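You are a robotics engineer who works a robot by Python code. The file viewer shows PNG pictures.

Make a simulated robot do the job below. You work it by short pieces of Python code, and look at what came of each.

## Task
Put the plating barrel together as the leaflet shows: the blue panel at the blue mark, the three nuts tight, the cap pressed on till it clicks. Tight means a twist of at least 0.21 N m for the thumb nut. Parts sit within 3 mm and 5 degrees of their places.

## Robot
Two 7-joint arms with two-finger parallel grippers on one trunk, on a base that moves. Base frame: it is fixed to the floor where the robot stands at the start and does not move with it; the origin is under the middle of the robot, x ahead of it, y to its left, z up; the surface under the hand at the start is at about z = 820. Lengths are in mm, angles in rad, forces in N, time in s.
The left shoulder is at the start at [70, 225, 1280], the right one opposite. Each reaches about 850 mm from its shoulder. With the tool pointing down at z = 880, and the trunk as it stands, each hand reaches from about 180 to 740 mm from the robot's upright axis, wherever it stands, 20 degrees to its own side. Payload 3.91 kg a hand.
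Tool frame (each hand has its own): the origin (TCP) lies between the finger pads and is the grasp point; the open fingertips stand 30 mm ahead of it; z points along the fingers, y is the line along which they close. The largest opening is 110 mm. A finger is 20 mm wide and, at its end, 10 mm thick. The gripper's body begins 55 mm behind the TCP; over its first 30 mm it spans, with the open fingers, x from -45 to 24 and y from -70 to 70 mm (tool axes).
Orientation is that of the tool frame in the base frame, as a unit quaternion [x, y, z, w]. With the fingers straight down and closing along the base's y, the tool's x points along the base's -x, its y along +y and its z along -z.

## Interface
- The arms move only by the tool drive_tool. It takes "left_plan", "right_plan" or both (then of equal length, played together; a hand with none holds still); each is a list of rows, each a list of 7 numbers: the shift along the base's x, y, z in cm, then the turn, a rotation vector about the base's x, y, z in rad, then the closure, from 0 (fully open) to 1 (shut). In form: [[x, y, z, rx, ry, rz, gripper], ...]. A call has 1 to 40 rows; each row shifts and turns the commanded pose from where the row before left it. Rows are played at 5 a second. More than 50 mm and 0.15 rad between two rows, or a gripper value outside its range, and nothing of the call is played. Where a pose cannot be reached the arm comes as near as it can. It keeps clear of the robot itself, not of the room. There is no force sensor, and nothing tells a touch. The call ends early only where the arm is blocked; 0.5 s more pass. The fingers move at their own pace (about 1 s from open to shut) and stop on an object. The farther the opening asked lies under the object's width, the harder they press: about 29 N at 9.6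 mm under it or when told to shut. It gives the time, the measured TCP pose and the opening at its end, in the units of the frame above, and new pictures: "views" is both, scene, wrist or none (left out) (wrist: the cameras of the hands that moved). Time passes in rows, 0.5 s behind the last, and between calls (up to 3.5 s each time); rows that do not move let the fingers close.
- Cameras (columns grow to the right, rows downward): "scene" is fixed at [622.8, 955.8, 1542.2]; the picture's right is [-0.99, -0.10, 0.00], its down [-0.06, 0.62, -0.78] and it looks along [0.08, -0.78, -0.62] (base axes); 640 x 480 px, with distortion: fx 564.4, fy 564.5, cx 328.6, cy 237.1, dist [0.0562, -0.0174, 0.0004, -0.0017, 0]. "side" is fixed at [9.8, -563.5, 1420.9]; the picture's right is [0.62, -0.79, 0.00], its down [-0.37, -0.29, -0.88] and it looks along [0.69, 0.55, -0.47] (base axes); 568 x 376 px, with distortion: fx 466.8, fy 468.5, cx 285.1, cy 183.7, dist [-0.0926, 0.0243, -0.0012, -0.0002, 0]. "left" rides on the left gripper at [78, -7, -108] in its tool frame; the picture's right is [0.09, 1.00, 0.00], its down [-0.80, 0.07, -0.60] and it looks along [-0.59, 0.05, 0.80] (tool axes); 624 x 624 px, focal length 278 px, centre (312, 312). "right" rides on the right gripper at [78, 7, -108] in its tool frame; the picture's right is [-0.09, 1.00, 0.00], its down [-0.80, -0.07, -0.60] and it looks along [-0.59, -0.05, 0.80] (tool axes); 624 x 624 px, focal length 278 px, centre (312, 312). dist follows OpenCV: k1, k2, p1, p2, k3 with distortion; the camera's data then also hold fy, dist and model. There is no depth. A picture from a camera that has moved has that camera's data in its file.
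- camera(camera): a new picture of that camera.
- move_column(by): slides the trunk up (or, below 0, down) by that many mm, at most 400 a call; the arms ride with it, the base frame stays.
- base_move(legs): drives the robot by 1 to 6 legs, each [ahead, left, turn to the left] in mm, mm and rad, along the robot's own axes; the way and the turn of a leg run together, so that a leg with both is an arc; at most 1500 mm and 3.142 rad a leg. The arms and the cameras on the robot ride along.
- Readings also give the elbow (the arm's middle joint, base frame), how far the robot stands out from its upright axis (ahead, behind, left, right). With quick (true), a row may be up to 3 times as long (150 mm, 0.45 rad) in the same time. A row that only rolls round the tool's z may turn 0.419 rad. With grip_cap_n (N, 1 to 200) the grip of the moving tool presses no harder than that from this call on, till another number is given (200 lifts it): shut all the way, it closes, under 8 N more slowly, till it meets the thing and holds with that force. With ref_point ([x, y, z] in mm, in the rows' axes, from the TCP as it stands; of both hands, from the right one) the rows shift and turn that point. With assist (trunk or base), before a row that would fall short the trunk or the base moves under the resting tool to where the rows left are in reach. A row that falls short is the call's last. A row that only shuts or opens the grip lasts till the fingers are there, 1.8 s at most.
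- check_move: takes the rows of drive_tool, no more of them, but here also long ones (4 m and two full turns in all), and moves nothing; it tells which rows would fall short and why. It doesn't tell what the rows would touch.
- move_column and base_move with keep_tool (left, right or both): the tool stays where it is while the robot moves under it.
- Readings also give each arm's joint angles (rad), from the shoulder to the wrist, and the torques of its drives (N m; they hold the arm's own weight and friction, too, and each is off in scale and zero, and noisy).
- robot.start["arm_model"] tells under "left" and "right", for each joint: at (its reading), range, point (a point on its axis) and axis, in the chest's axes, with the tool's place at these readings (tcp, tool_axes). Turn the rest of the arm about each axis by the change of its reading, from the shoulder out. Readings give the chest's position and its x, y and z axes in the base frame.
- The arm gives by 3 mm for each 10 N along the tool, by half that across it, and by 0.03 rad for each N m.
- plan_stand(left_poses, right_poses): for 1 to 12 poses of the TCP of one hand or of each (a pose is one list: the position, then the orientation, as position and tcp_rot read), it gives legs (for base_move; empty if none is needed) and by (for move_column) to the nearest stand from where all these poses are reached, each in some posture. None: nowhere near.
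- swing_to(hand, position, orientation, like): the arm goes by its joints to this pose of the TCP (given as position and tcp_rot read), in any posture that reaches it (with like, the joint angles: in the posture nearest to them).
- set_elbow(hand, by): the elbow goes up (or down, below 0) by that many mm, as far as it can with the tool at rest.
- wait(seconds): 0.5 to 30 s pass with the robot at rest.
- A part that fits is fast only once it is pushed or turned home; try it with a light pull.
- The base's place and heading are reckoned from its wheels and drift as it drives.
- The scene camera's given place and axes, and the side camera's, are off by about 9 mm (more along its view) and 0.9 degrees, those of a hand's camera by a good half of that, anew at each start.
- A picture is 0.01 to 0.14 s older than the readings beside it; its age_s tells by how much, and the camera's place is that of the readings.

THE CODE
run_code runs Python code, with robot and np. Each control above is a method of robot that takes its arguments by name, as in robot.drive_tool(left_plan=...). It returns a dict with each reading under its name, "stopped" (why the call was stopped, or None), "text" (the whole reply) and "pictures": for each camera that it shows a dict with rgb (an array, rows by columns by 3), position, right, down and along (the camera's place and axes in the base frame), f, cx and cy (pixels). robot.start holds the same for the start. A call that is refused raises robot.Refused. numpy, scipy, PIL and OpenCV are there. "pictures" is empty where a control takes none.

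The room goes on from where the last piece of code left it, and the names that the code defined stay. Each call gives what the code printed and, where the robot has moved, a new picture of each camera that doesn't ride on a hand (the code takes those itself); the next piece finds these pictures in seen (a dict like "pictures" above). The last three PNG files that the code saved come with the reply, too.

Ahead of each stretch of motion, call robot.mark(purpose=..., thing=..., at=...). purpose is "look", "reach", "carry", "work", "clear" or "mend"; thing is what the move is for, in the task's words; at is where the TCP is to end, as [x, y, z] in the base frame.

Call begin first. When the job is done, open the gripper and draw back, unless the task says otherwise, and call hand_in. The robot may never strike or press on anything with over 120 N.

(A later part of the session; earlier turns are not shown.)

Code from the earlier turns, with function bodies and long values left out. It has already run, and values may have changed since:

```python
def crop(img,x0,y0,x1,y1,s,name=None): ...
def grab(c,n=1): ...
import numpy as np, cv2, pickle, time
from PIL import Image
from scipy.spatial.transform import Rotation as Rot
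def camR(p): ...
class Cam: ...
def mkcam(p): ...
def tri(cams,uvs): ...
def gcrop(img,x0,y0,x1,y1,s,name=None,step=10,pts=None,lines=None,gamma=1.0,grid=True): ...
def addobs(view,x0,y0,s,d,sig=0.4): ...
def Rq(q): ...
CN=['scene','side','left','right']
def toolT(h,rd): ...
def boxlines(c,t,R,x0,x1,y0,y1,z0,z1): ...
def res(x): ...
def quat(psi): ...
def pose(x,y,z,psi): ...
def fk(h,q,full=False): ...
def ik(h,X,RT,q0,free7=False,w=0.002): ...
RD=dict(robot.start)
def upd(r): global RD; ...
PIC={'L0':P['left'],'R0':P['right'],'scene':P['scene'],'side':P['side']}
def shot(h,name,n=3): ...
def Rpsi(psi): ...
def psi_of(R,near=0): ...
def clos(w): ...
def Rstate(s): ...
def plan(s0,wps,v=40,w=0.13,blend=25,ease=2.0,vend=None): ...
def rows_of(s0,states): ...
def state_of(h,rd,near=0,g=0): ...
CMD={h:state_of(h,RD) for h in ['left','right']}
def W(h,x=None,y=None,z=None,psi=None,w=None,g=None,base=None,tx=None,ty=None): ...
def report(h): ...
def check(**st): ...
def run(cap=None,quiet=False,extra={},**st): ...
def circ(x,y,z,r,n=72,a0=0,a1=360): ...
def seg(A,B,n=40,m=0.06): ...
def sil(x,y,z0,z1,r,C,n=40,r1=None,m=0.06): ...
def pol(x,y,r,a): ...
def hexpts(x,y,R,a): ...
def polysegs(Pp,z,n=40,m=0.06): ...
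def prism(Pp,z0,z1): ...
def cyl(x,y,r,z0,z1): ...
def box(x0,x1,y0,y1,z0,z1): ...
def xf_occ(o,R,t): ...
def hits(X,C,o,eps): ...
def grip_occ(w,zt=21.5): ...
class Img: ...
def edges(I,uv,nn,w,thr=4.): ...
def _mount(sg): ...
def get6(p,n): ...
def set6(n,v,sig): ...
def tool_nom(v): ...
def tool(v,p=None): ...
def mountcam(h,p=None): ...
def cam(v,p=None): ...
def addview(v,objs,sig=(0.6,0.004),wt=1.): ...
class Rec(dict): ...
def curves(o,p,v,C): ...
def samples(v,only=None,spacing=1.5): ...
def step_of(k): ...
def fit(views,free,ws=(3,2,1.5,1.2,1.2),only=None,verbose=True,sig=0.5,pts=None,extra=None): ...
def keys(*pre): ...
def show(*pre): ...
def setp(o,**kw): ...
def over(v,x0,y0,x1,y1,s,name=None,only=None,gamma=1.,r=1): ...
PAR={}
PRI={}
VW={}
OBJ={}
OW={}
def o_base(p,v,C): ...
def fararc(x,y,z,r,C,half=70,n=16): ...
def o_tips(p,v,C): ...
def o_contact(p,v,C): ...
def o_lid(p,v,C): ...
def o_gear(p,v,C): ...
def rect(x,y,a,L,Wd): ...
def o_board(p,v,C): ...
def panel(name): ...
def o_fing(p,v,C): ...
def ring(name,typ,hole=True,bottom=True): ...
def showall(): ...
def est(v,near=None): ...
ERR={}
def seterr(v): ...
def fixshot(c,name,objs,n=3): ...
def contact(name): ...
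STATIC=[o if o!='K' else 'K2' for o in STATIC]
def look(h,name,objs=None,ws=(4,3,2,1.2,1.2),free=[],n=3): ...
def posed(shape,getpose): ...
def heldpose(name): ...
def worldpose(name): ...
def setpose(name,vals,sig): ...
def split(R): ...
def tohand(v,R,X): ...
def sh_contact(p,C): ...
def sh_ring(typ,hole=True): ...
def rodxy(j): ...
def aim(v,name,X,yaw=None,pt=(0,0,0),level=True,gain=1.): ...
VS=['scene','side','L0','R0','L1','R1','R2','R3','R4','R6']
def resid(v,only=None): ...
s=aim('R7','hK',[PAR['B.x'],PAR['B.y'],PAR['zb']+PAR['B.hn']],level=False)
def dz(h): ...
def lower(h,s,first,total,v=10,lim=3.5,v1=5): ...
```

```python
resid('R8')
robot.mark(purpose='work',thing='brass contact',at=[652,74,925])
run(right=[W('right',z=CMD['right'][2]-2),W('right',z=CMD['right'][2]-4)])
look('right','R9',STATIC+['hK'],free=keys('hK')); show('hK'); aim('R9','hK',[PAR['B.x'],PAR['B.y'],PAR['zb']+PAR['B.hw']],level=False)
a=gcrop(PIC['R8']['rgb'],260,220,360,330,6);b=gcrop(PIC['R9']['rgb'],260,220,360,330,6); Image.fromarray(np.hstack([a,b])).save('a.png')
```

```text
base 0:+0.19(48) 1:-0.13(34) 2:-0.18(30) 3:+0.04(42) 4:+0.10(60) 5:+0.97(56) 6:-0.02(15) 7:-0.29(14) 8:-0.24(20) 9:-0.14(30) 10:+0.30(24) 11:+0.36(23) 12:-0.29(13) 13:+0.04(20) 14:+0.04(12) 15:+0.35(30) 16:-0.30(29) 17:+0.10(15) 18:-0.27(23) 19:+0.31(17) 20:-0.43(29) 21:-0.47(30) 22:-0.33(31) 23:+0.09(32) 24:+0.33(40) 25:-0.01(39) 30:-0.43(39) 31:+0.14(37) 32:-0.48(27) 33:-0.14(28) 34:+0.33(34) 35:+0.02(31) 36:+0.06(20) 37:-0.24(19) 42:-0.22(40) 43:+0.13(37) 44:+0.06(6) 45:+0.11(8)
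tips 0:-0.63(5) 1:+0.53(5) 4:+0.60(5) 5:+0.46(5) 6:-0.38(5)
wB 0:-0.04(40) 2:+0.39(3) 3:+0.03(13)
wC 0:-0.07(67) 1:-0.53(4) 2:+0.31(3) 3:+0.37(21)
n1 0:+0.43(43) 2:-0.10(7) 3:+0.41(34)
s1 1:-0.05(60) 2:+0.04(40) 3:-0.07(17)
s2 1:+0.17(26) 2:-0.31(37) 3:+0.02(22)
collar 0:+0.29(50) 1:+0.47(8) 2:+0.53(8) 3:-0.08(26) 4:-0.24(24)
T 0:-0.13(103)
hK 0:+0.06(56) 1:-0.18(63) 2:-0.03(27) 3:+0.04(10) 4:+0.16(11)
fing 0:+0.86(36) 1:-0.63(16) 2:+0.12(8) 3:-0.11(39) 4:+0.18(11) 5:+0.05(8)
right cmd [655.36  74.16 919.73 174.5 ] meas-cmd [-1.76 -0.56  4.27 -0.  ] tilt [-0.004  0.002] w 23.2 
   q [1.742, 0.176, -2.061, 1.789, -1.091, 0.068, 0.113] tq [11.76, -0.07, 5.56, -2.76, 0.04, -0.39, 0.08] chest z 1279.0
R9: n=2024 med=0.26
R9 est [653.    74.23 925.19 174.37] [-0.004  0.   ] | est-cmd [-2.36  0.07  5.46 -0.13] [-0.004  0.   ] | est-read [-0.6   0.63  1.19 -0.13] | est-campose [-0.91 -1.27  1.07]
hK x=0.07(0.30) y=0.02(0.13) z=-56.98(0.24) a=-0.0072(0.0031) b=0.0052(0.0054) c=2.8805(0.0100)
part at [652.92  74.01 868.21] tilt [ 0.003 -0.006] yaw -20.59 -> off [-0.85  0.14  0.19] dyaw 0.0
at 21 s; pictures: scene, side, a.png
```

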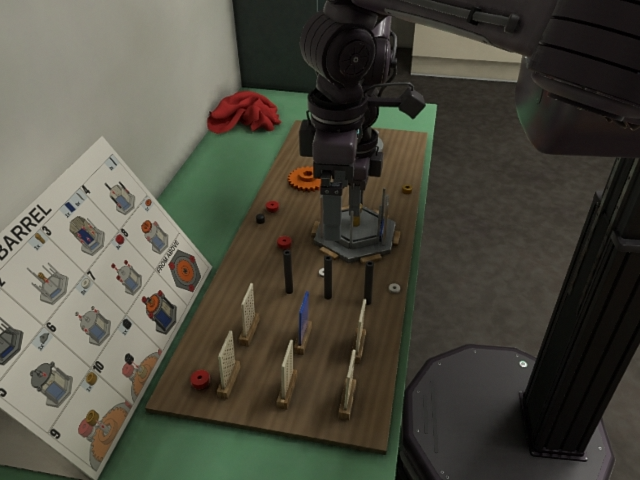

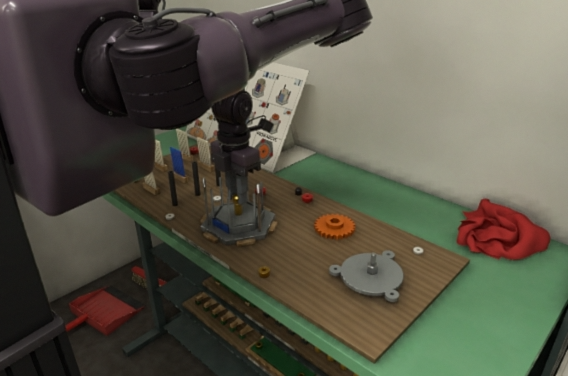

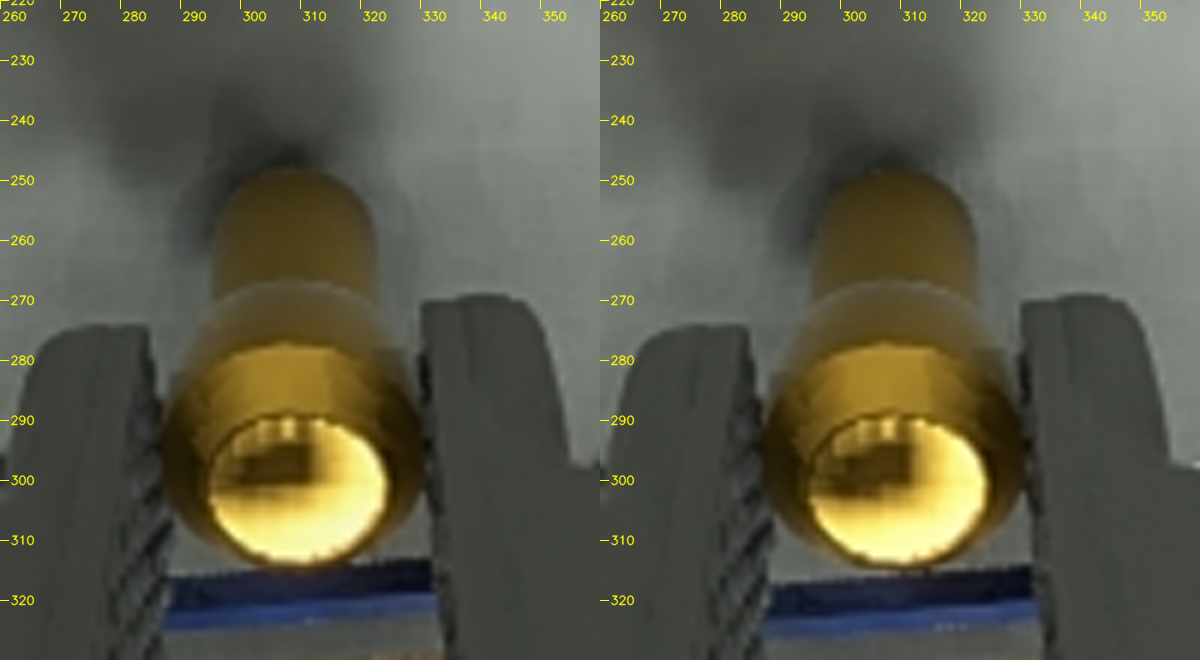

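```python
robot.mark(purpose='clear',thing='brass contact',at=[666,-260,1000])
z0=CMD['right'][2]+4.5
st=[W('right',z=z0,w=38),W('right',z=z0,w=38)]
st+=plan(st[-1],[W('right',z=1015,w=38),W('right',668,-260,1000,120,w=38)],v=40,blend=25)
check(right=st); run(right=st)
setpose('pK',[PAR['B.x'],PAR['B.y'],PAR['B.hw'],0,0,0],[1,1,1,.02,.02,.01]); OBJ['pK']=posed(sh_contact,worldpose('pK')); STATIC.append('pK')
look('right','R10')
over('R10',0,0,624,420,2,'a.png'); over('R10',230,150,400,320,7,'b.png');
```

```text
every row is in reach
right cmd [ 668. -260. 1000.  120.] meas-cmd [-2.5  0.3  0.4 -0. ] tilt [-0.002  0.001] w 38.0 
   q [2.063, 1.234, -2.19, 2.0, -1.367, 0.077, 0.202] tq [10.88, -4.69, 8.37, -1.33, -0.29, 0.08, 0.16] chest z 1278.1
R10: n=1141 med=0.19
R10 est [ 664.81 -259.36 1000.88  119.93] [-0.002  0.002] | est-cmd [-3.19  0.64  0.88 -0.07] [-0.002  0.002] | est-read [-0.69  0.34  0.48 -0.07] | est-campose [-0.16 -0.04  1.97]
at 25 s; pictures: scene, side, a.png, b.png
```

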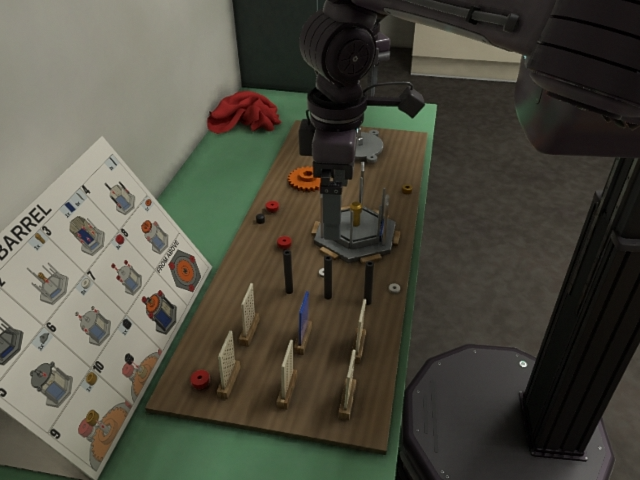

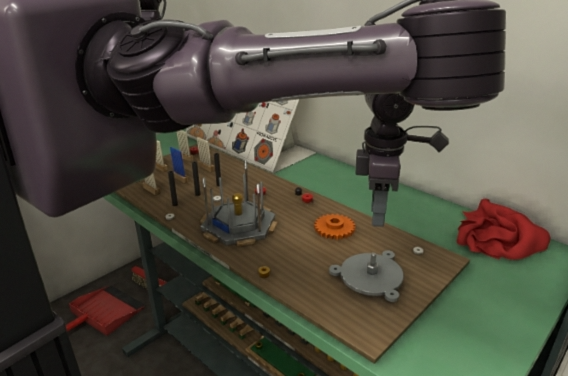

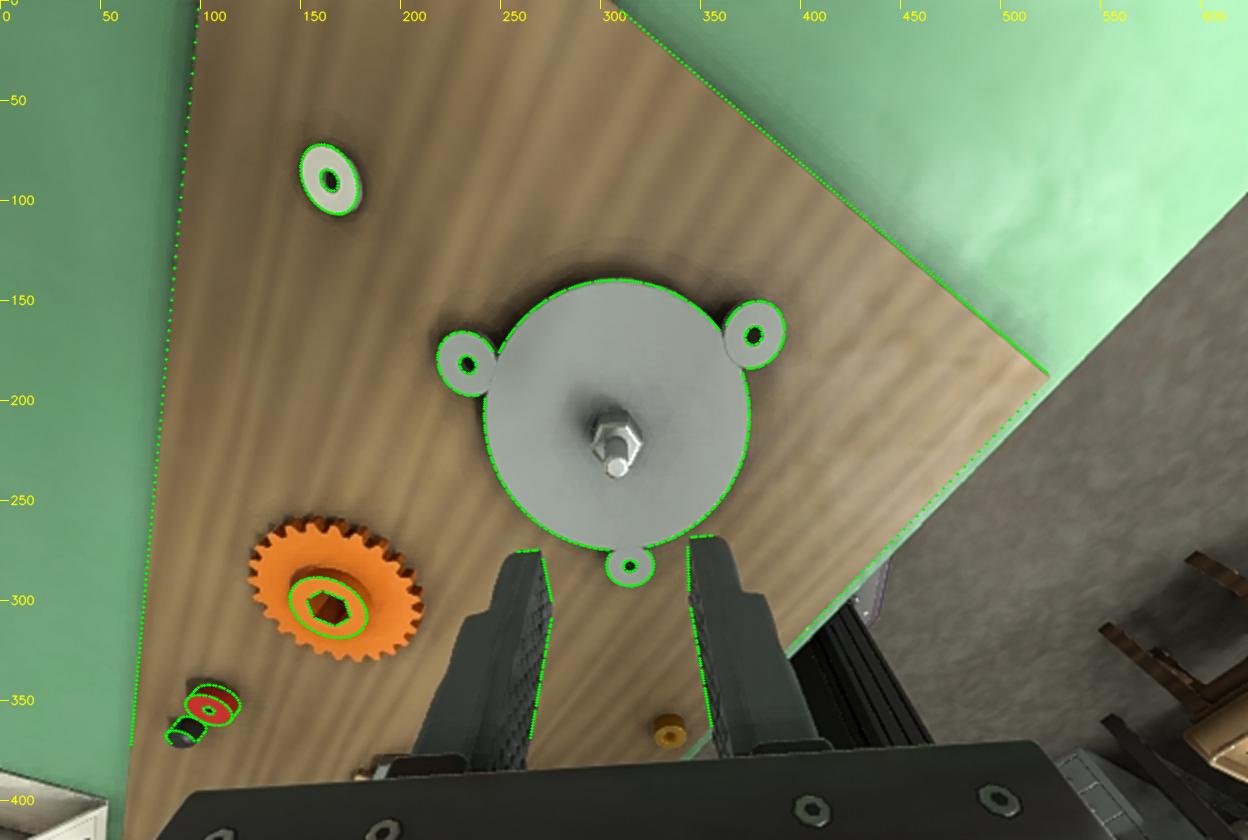

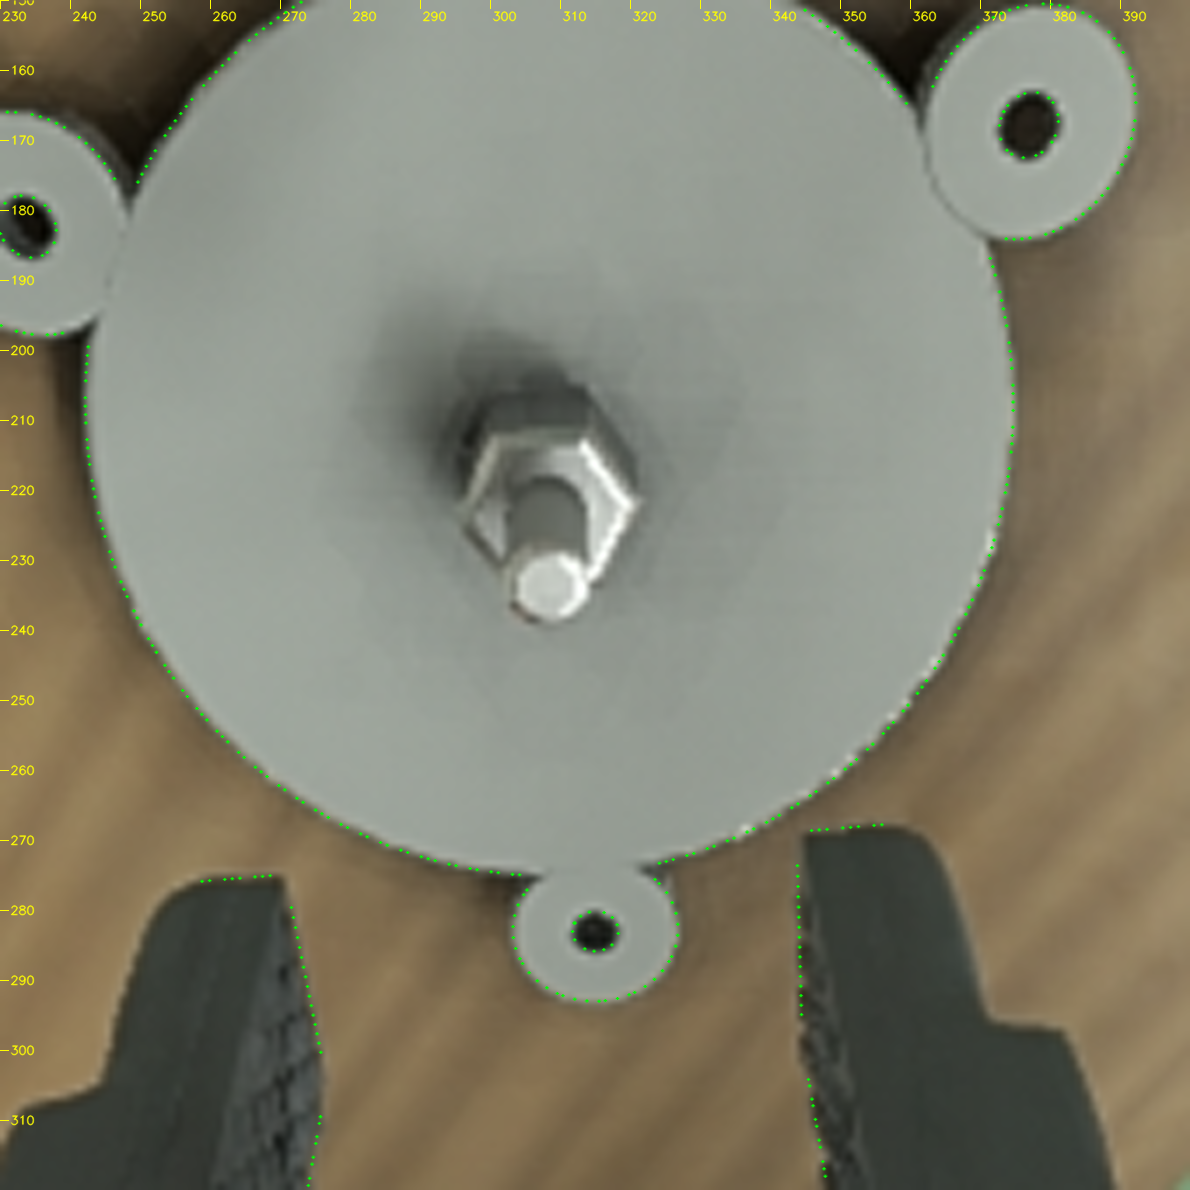

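```python
def sh_panel(p,C):
    H=p['Pt.H']; Q=rect(0,0,0,p['Pt.L'],p['Pt.T']); cs=[]
    for z in (H,0):
        for k,s in enumerate(polysegs(Q,z,50,0.04)): cs.append(s if k%2==0 else s[12:38:2])
    an=np.array([np.arctan2(np.cross(np.r_[-C[:2],0],np.r_[q-C[:2],0])[2],(-C[:2])@(q-C[:2])) for q in Q])
    for k in (an.argmin(),an.argmax()): cs.append(seg(np.r_[Q[k],0],np.r_[Q[k],H],90,0.02))
    return cs,[prism(Q,0,H)]
PAR['Pt.H']=89.6; PRI['Pt.H']=(89.6,1)
def rackpos(n):
    c=np.array([PAR[n+'.x'],PAR[n+'.y']]); a=PAR['T.yaw']
    return c+pol(0,0,np.sin(np.radians(PAR[n+'.lean']))*(PAR['Pt.top']-6),a+90)
for i in range(1,7): print(i,rackpos(f'P{i}'))
q=rackpos('P2')
robot.mark(purpose='reach',thing='blue panel',at=[q[0],q[1],933])
st=plan(CMD['left'],[W('left',q[0],q[1],975,-95.55,w=24)]); check(left=st); run(left=st)
look('left','L2')
over('L2',0,0,624,420,2,'a.png'); over('L2',250,180,380,340,7,'b.png');
```

```text
1 [630.151 362.157]
2 [719.037 353.399]
3 [808.698 344.559]
4 [639.724 461.746]
5 [729.146 452.765]
6 [818.759 444.032]
every row is in reach
left cmd [719.04 353.4  975.   -95.55] meas-cmd [-2.04 -0.3   1.6   0.12] tilt [0.004 0.004] w 24.1 
   q [1.983, 0.888, -2.246, 1.855, -1.171, 0.147, 0.813] tq [16.47, -1.49, 4.85, -1.15, -0.2, 0.07, 0.05] chest z 1280.6
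L2: n=1074 med=0.31
L2 est [717.96 352.12 977.06 -95.46] [0.006 0.003] | est-cmd [-1.08 -1.28  2.06  0.09] [0.006 0.003] | est-read [ 0.96 -0.98  0.46 -0.03] | est-campose [-1.49  0.92 -0.5 ]
at 29 s; pictures: scene, side, a.png, b.png
```

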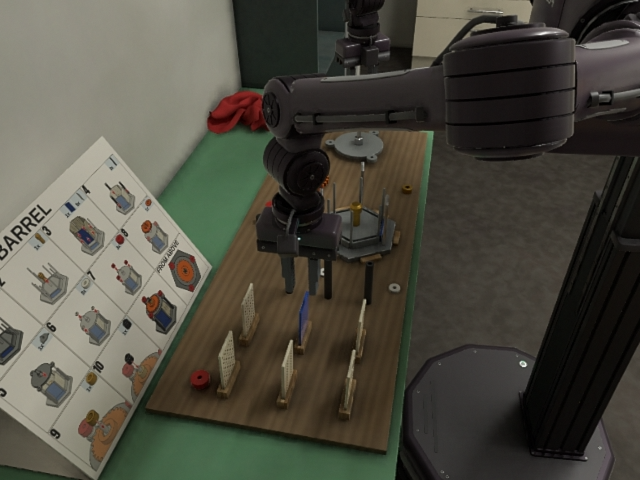

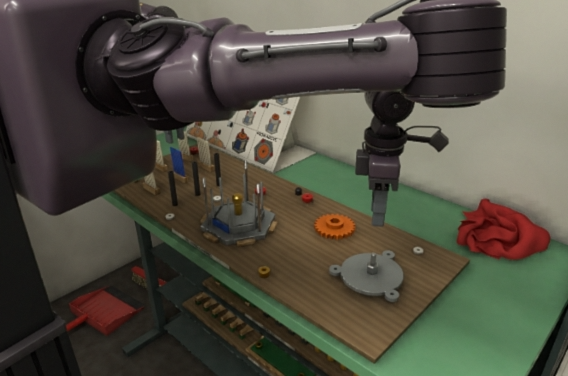

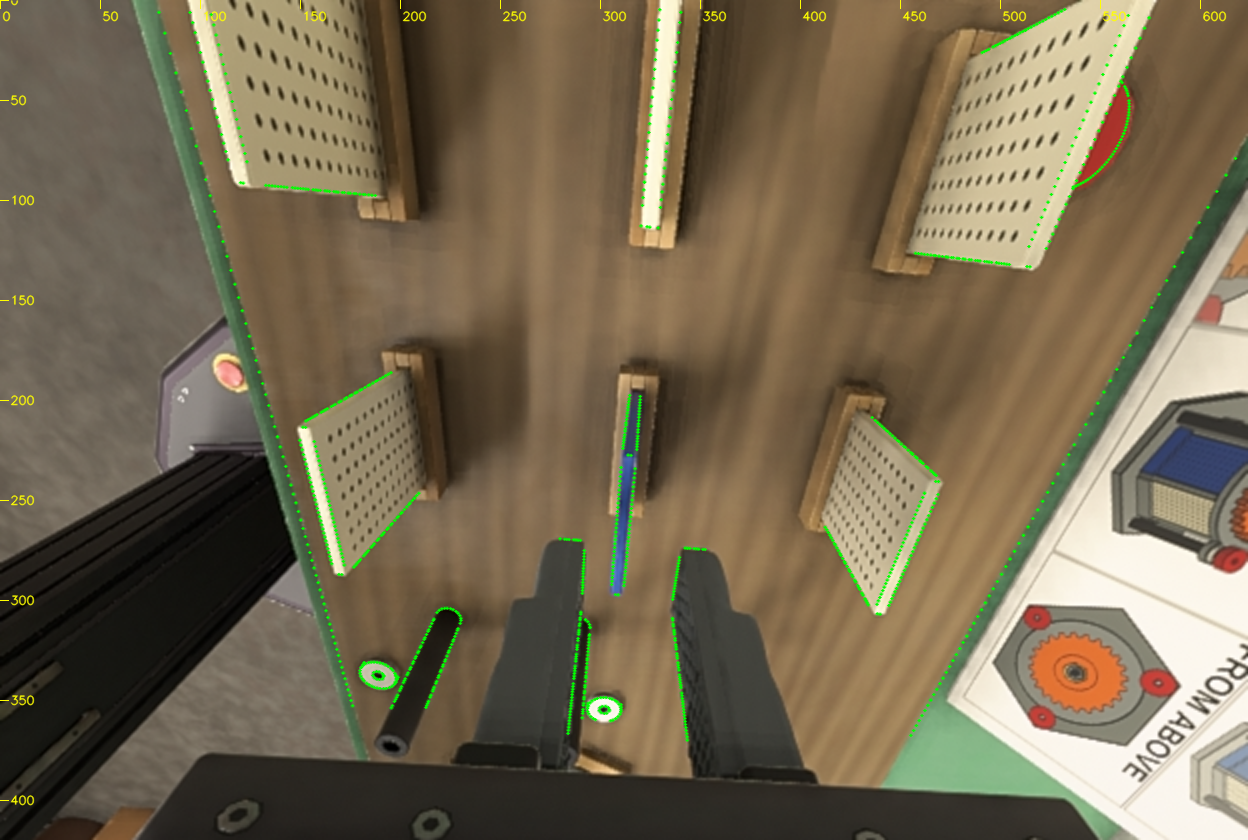

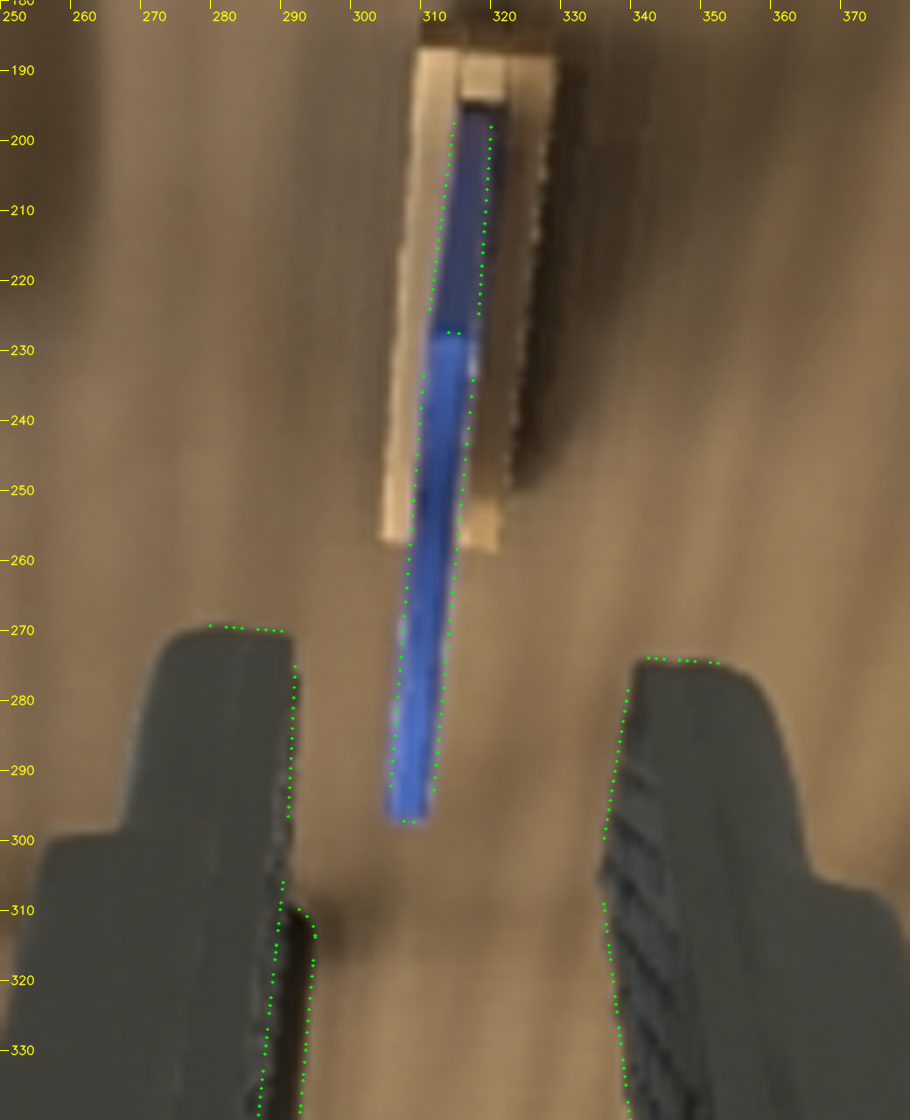

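```python
def rack(name):
    def f(p,v,C):
        Q=rect(p[name+'.x'],p[name+'.y'],p['T.yaw'],p['Rk.L'],p['Rk.W']); z=p['zb']+p['Rk.h']
        return [s if k%2==0 else s[::3] for k,s in enumerate(polysegs(Q,z,50,0.08))],[prism(Q,p['zb'],z)]
    return f
setp('Rk',L=58,W=15,h=12)
for i in range(1,7):
    q=rackpos(f'P{i}'); setp(f'k{i}',x=q[0],y=q[1]); OBJ[f'k{i}']=rack(f'k{i}'); OW[f'k{i}']=0.5
RK=[f'k{i}' for i in range(1,7)]; STATIC+=RK
for v in ['L0','L1','L2']: VW[v]['objs']+=RK
fit(['L0','L1','L2'],keys('Rk',*RK),only=RK,ws=(2.5,2,1.5))
VS=['scene','side','L0','R0','L1','R1','R2','R3','R4','R6','R8','R10','L2']
def gfit(VS,ws=(1.5,1.2,1.2),skip=()):
    return fit(VS,[k for k in PAR if not any(k.startswith(s+'.') for s in skip) and not (k.split('.')[0] in VW and k.split('.')[0] not in VS and k.split('.')[0] not in CN)],ws=ws)
gfit(VS,ws=(2,1.5,1.2,1.2)); print(PAR['zb'],PAR['zt']); show('B','left','right','Pt','Rk','F',*[f'P{i}' for i in range(1,7)],*RK); seterr('L2')
over('L2',0,0,624,420,2,'a.png');
```

```text
L0: n=94 med=0.18 | L1: n=290 med=0.14 | L2: n=476 med=0.15
scene: n=2411 med=0.15 | side: n=1939 med=0.21 | L0: n=1023 med=0.20 | R0: n=2113 med=0.13 | L1: n=2978 med=0.16 | R1: n=2060 med=0.13 | R2: n=1586 med=0.16 | R3: n=883 med=0.14 | R4: n=1335 med=0.20 | R6: n=2226 med=0.20 | R8: n=2045 med=0.24 | R10: n=1138 med=0.16 | L2: n=1591 med=0.15
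840.5880543328896 22.227552231836693
B x=652.20(0.32) y=73.97(0.32) yaw=24.43(0.06) hf=10.89(0.07) hw=27.77(0.07) Rf=86.43(0.11) ao=53.77(0.07) ag=50.20(0.06) ai=44.56(0.06) Rp=55.84(0.07) rp=2.59(0.01) hp=98.85(0.16) Rr=69.31(0.09) rr=2.93(0.01) rt=2.94(0.01) hr=128.02(0.18) rn=3.91(0.05) hn=55.50(3.00)
left x=-1.93(0.18) y=-1.25(0.38) z=-0.74(0.41) a=0.0007(0.0017) b=0.0015(0.0011) c=0.0036(0.0006) f=0.0010(0.0007)
right x=1.82(0.11) y=0.04(0.34) z=-2.95(0.40) a=0.0059(0.0012) b=-0.0008(0.0007) c=0.0045(0.0004) f=-0.0002(0.0004)
Pt top=89.42(0.19) H=89.60(1.00) L=47.34(0.09) T=3.75(0.03)
Rk L=59.03(0.14) W=15.63(0.07) h=15.25(0.24)
F dw=0.59(0.02) hw=9.70(0.03) th=9.60(1.00)
P1 x=626.45(0.44) y=362.22(0.49) yaw=84.22(0.14) lean=-2.51(0.11)
P2 x=715.83(0.43) y=353.28(0.49) yaw=83.92(0.18) lean=-2.56(0.16)
P3 x=805.16(0.45) y=344.81(0.49) yaw=84.43(0.16) lean=-2.64(0.16)
P4 x=636.04(0.51) y=461.24(0.59) yaw=84.56(0.18) lean=-2.44(0.16)
P5 x=725.47(0.51) y=452.68(0.58) yaw=84.17(0.18) lean=-2.40(0.22)
P6 x=814.80(0.53) y=443.87(0.58) yaw=84.45(0.17) lean=-2.38(0.19)
k1 x=629.51(0.45) y=361.70(0.50)
k2 x=719.71(0.43) y=352.87(0.50)
k3 x=809.16(0.47) y=344.10(0.51)
k4 x=639.27(0.51) y=461.19(0.60)
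k5 x=729.43(0.51) y=452.39(0.59)
k6 x=818.86(0.54) y=443.68(0.58)
L2 est [718.4  352.08 976.76 -95.65] [0.005 0.006] | est-cmd [-0.64 -1.32  1.76 -0.1 ] [0.005 0.006] | est-read [ 1.4  -1.02  0.16 -0.22] | est-campose [-1.05  0.88 -0.8 ]
at 29 s; pictures: a.png
```

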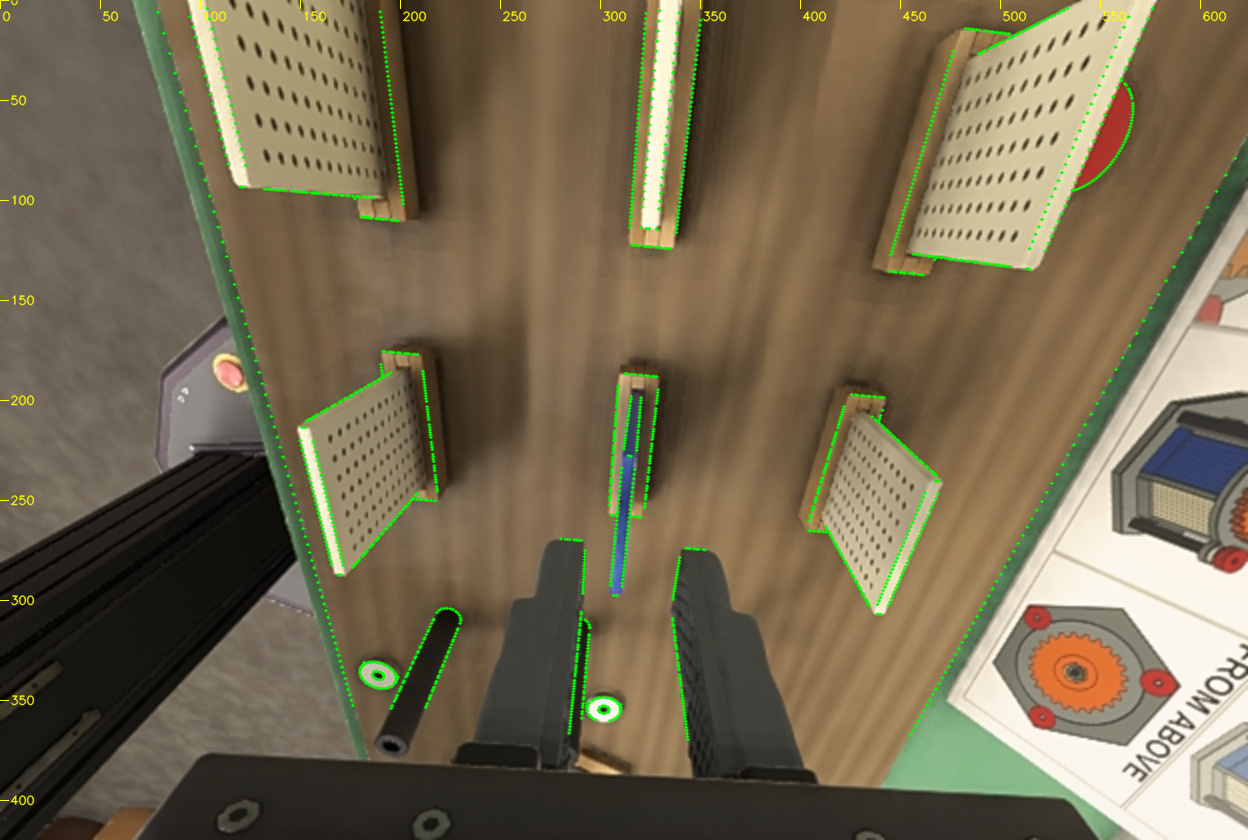

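```python
e=ERR['left']; tgt=W('left',PAR['k2.x']-e[0],PAR['k2.y']-e[1],932-e[2],tx=-0.003,ty=-0.003)
st=plan(CMD['left'],[tgt],v=25); run(left=st+[W('left',base=tgt,g=1)],cap=200)
STATIC.remove('P2')
look('left','L3')
def grab_panel(v,n,name):
    d=tohand(v,Rot.from_euler('z',PAR['T.yaw'],degrees=True).as_matrix(),np.array([PAR[n+'.x'],PAR[n+'.y'],PAR['zb']])); print('from rack',d)
    setpose(name,[d[0],0,d[2],0,d[4],np.pi],[1,.4,.3,.006,.008,.006]); OBJ[name]=posed(sh_panel,heldpose(name))
    VW[v]['objs'].append(name); fit([v],keys(name),only=[name],ws=(2.5,1.5,1.2)); show(name)
grab_panel('L3','k2','hP2')
over('L3',0,0,624,420,2,'a.png'); over('L3',260,180,380,390,6,'b.png');
```

```text
left cmd [720.34 354.19 930.24 -95.55] meas-cmd [-1.04 -0.39  1.36  0.12] tilt [-0.002 -0.004] w 2.8 
   q [1.843, 0.885, -2.22, 1.801, -1.103, 0.066, 0.782] tq [16.66, -1.13, 4.74, -0.7, -0.12, 0.07, 0.02] chest z 1280.5
L3: n=1166 med=0.18
L3 est [719.01 352.78 932.94 -95.64] [-0.001 -0.002] | est-cmd [-1.34 -1.42  2.7  -0.09] [0.002 0.001] | est-read [-0.29 -1.02  1.34 -0.21] | est-campose [-0.42 -1.19 -0.58]
from rack [ -0.258   0.506 -92.351  -0.002   0.001  -3.14 ]
L3: n=65 med=0.30
hP2 x=-0.74(0.64) y=0.13(0.23) z=-92.36(0.30) a=0.0006(0.0024) b=-0.0006(0.0064) c=3.1403(0.0055)
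at 31 s; pictures: scene, side, a.png, b.png
```

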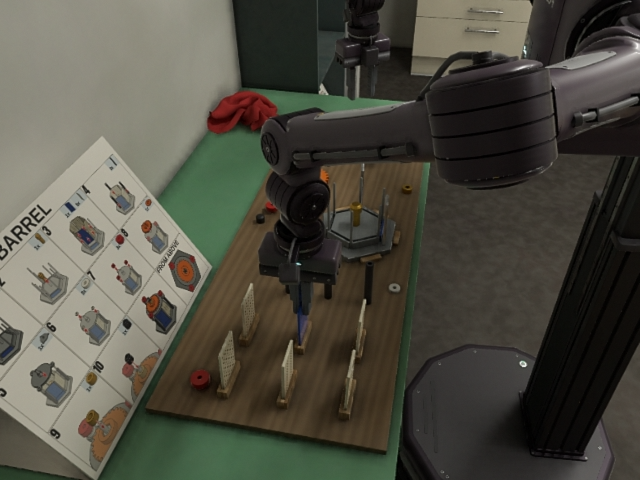

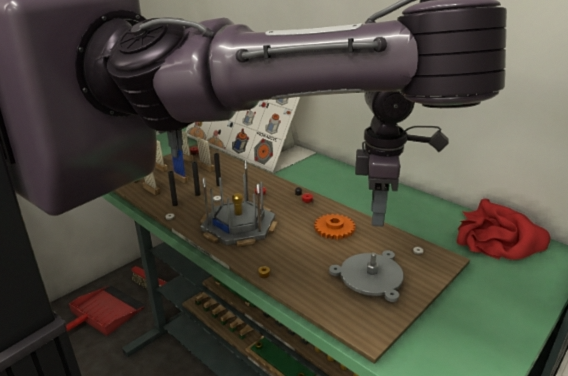

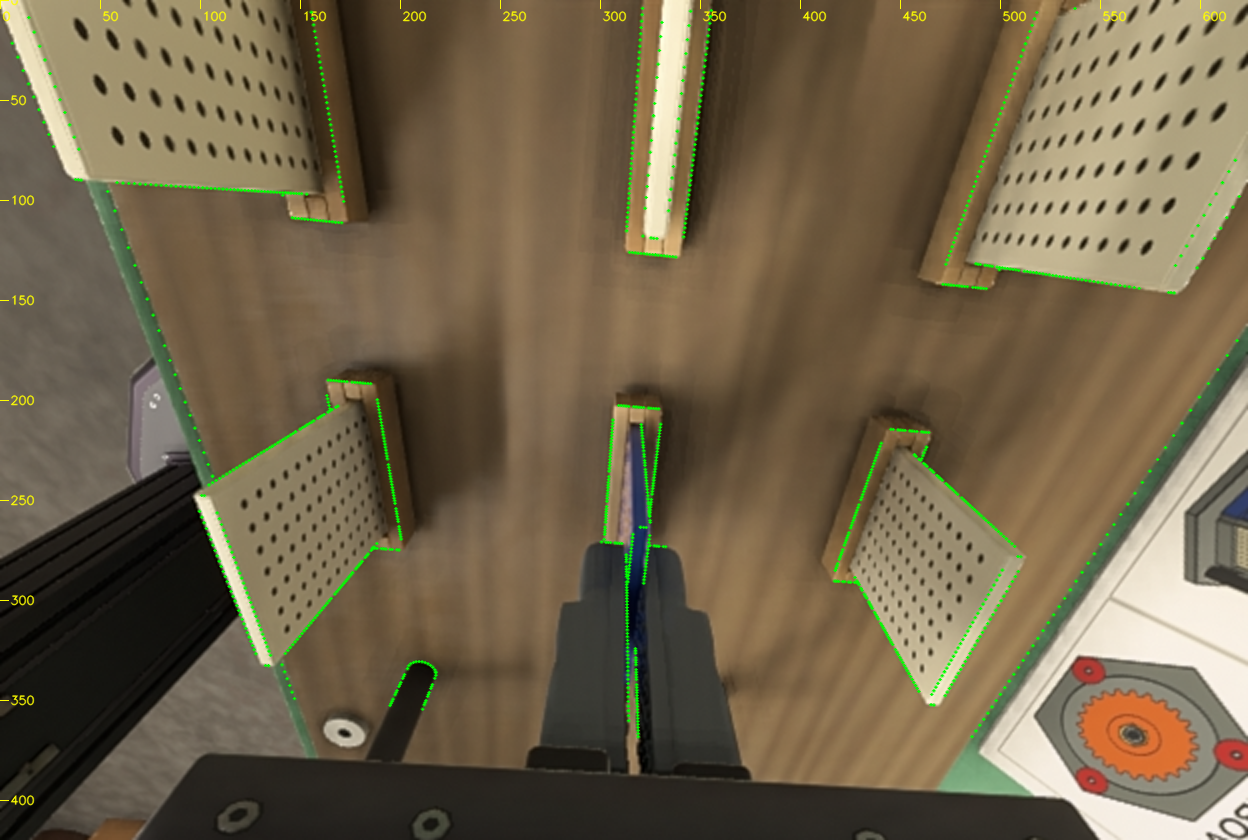

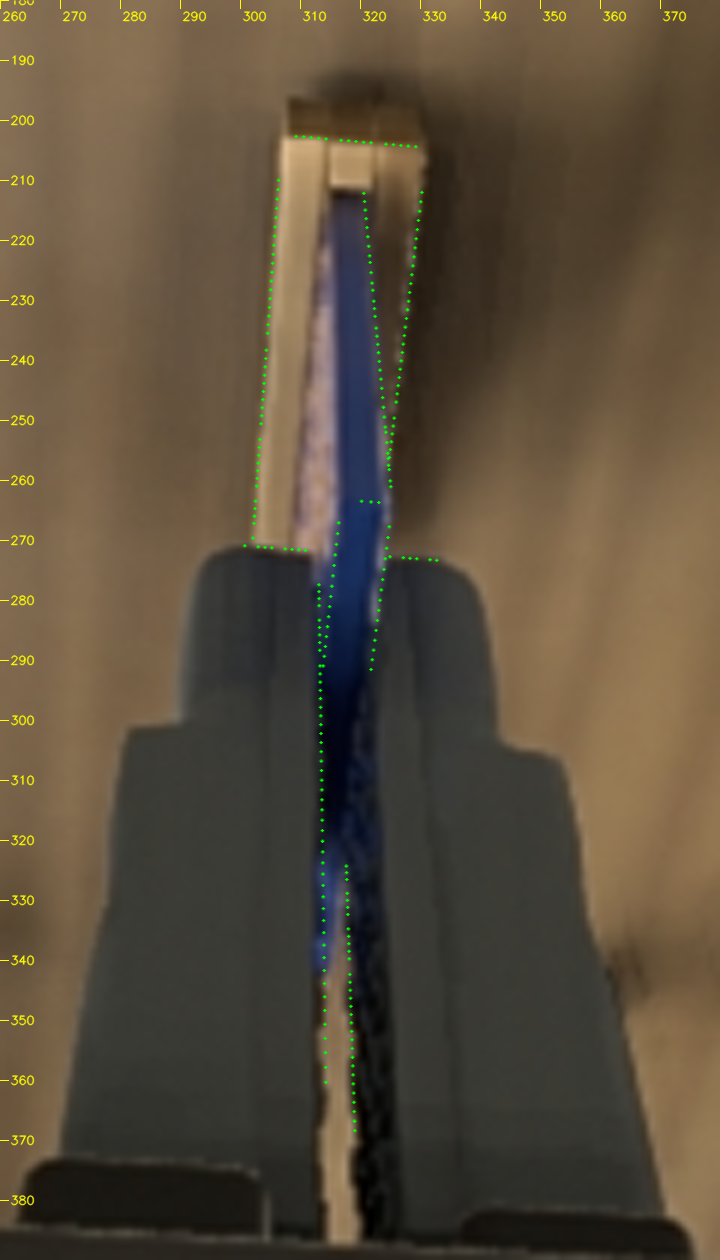

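```python
def slot(k):
    a=PAR['B.yaw']+30+60*k; return pol(PAR['B.x'],PAR['B.y'],(PAR['B.ag']+PAR['B.ai'])/2,a),a
q,a=slot(2); e=ERR['left']; print(q,a)
robot.mark(purpose='carry',thing='blue panel',at=[q[0],q[1],944])
st=plan(CMD['left'],[W('left',z=CMD['left'][2]+22)],v=14,ease=1.0)[:-1]
st=plan(CMD['left'],[W('left',z=1068),W('left',q[0]-e[0],q[1]-e[1],1072,a-270),W('left',q[0]-e[0],q[1]-e[1],1038-e[2],a-270)],v=38,blend=[50,20],ease=3)
print(len(st),[round(s[2]) for s in st]); r=check(left=st)
```

```text
[605.041  78.569] 174.43164864249803
15 [936, 955, 986, 1023, 1057, 1069, 1069, 1070, 1070, 1071, 1071, 1072, 1060, 1041, 1035]
every row is in reach
at 31 s; pictures: scene, side
```

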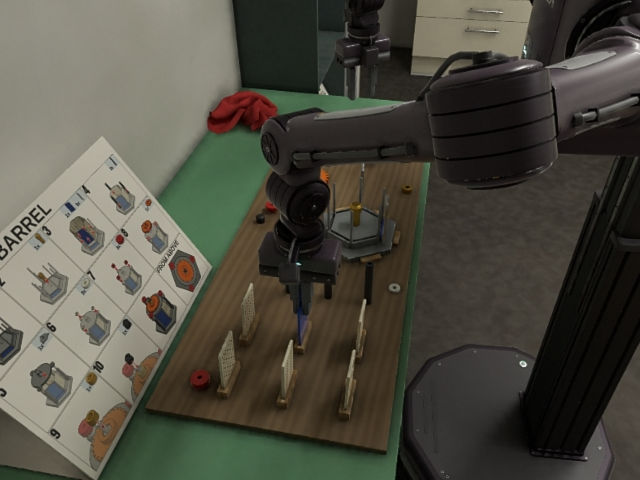

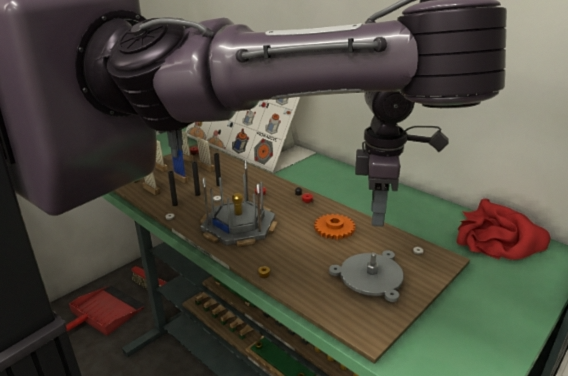

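```python
st=plan(CMD['left'],[W('left',z=1068),W('left',q[0]-e[0],q[1]-e[1],1072,a-270),W('left',q[0]-e[0],q[1]-e[1],1038-e[2],a-270)],v=36,blend=[50,20],ease=4.5)
run(left=st)
look('left','L4',STATIC+['hP2'],free=keys('hP2')); show('hP2')
s=aim('L4','hP2',[q[0],q[1],PAR['zb']+PAR['B.hw']+3],yaw=a-90)
over('L4',0,0,624,420,2,'a.png'); over('L4',260,130,420,300,7,'b.png');
```

```text
left cmd [ 606.38   79.99 1035.3   -95.57] meas-cmd [-1.08 -0.49  1.8   0.14] tilt [-0.002 -0.004] w 2.8 
   q [2.0, 0.227, -1.885, 2.058, -1.189, 0.264, 1.723] tq [15.56, 2.55, 4.6, -2.15, -0.19, 0.15, -0.01] chest z 1279.5
L4: n=2056 med=0.22
L4 est [ 603.84   80.21 1037.74  -95.67] [-0.    -0.005] | est-cmd [-2.54  0.22  2.43 -0.1 ] [ 0.003 -0.002] | est-read [-1.46  0.71  0.64 -0.24] | est-campose [-1.69  0.05 -1.54]
hP2 x=-0.25(0.24) y=-0.12(0.06) z=-92.38(0.30) a=0.0024(0.0010) b=0.0012(0.0038) c=3.1498(0.0031)
part at [604.21  80.45 945.35] tilt [ 0.001 -0.008] yaw 84.8 -> off [  0.83  -1.88 -74.  ] dyaw -0.37
at 36 s; pictures: scene, side, a.png, b.png
```

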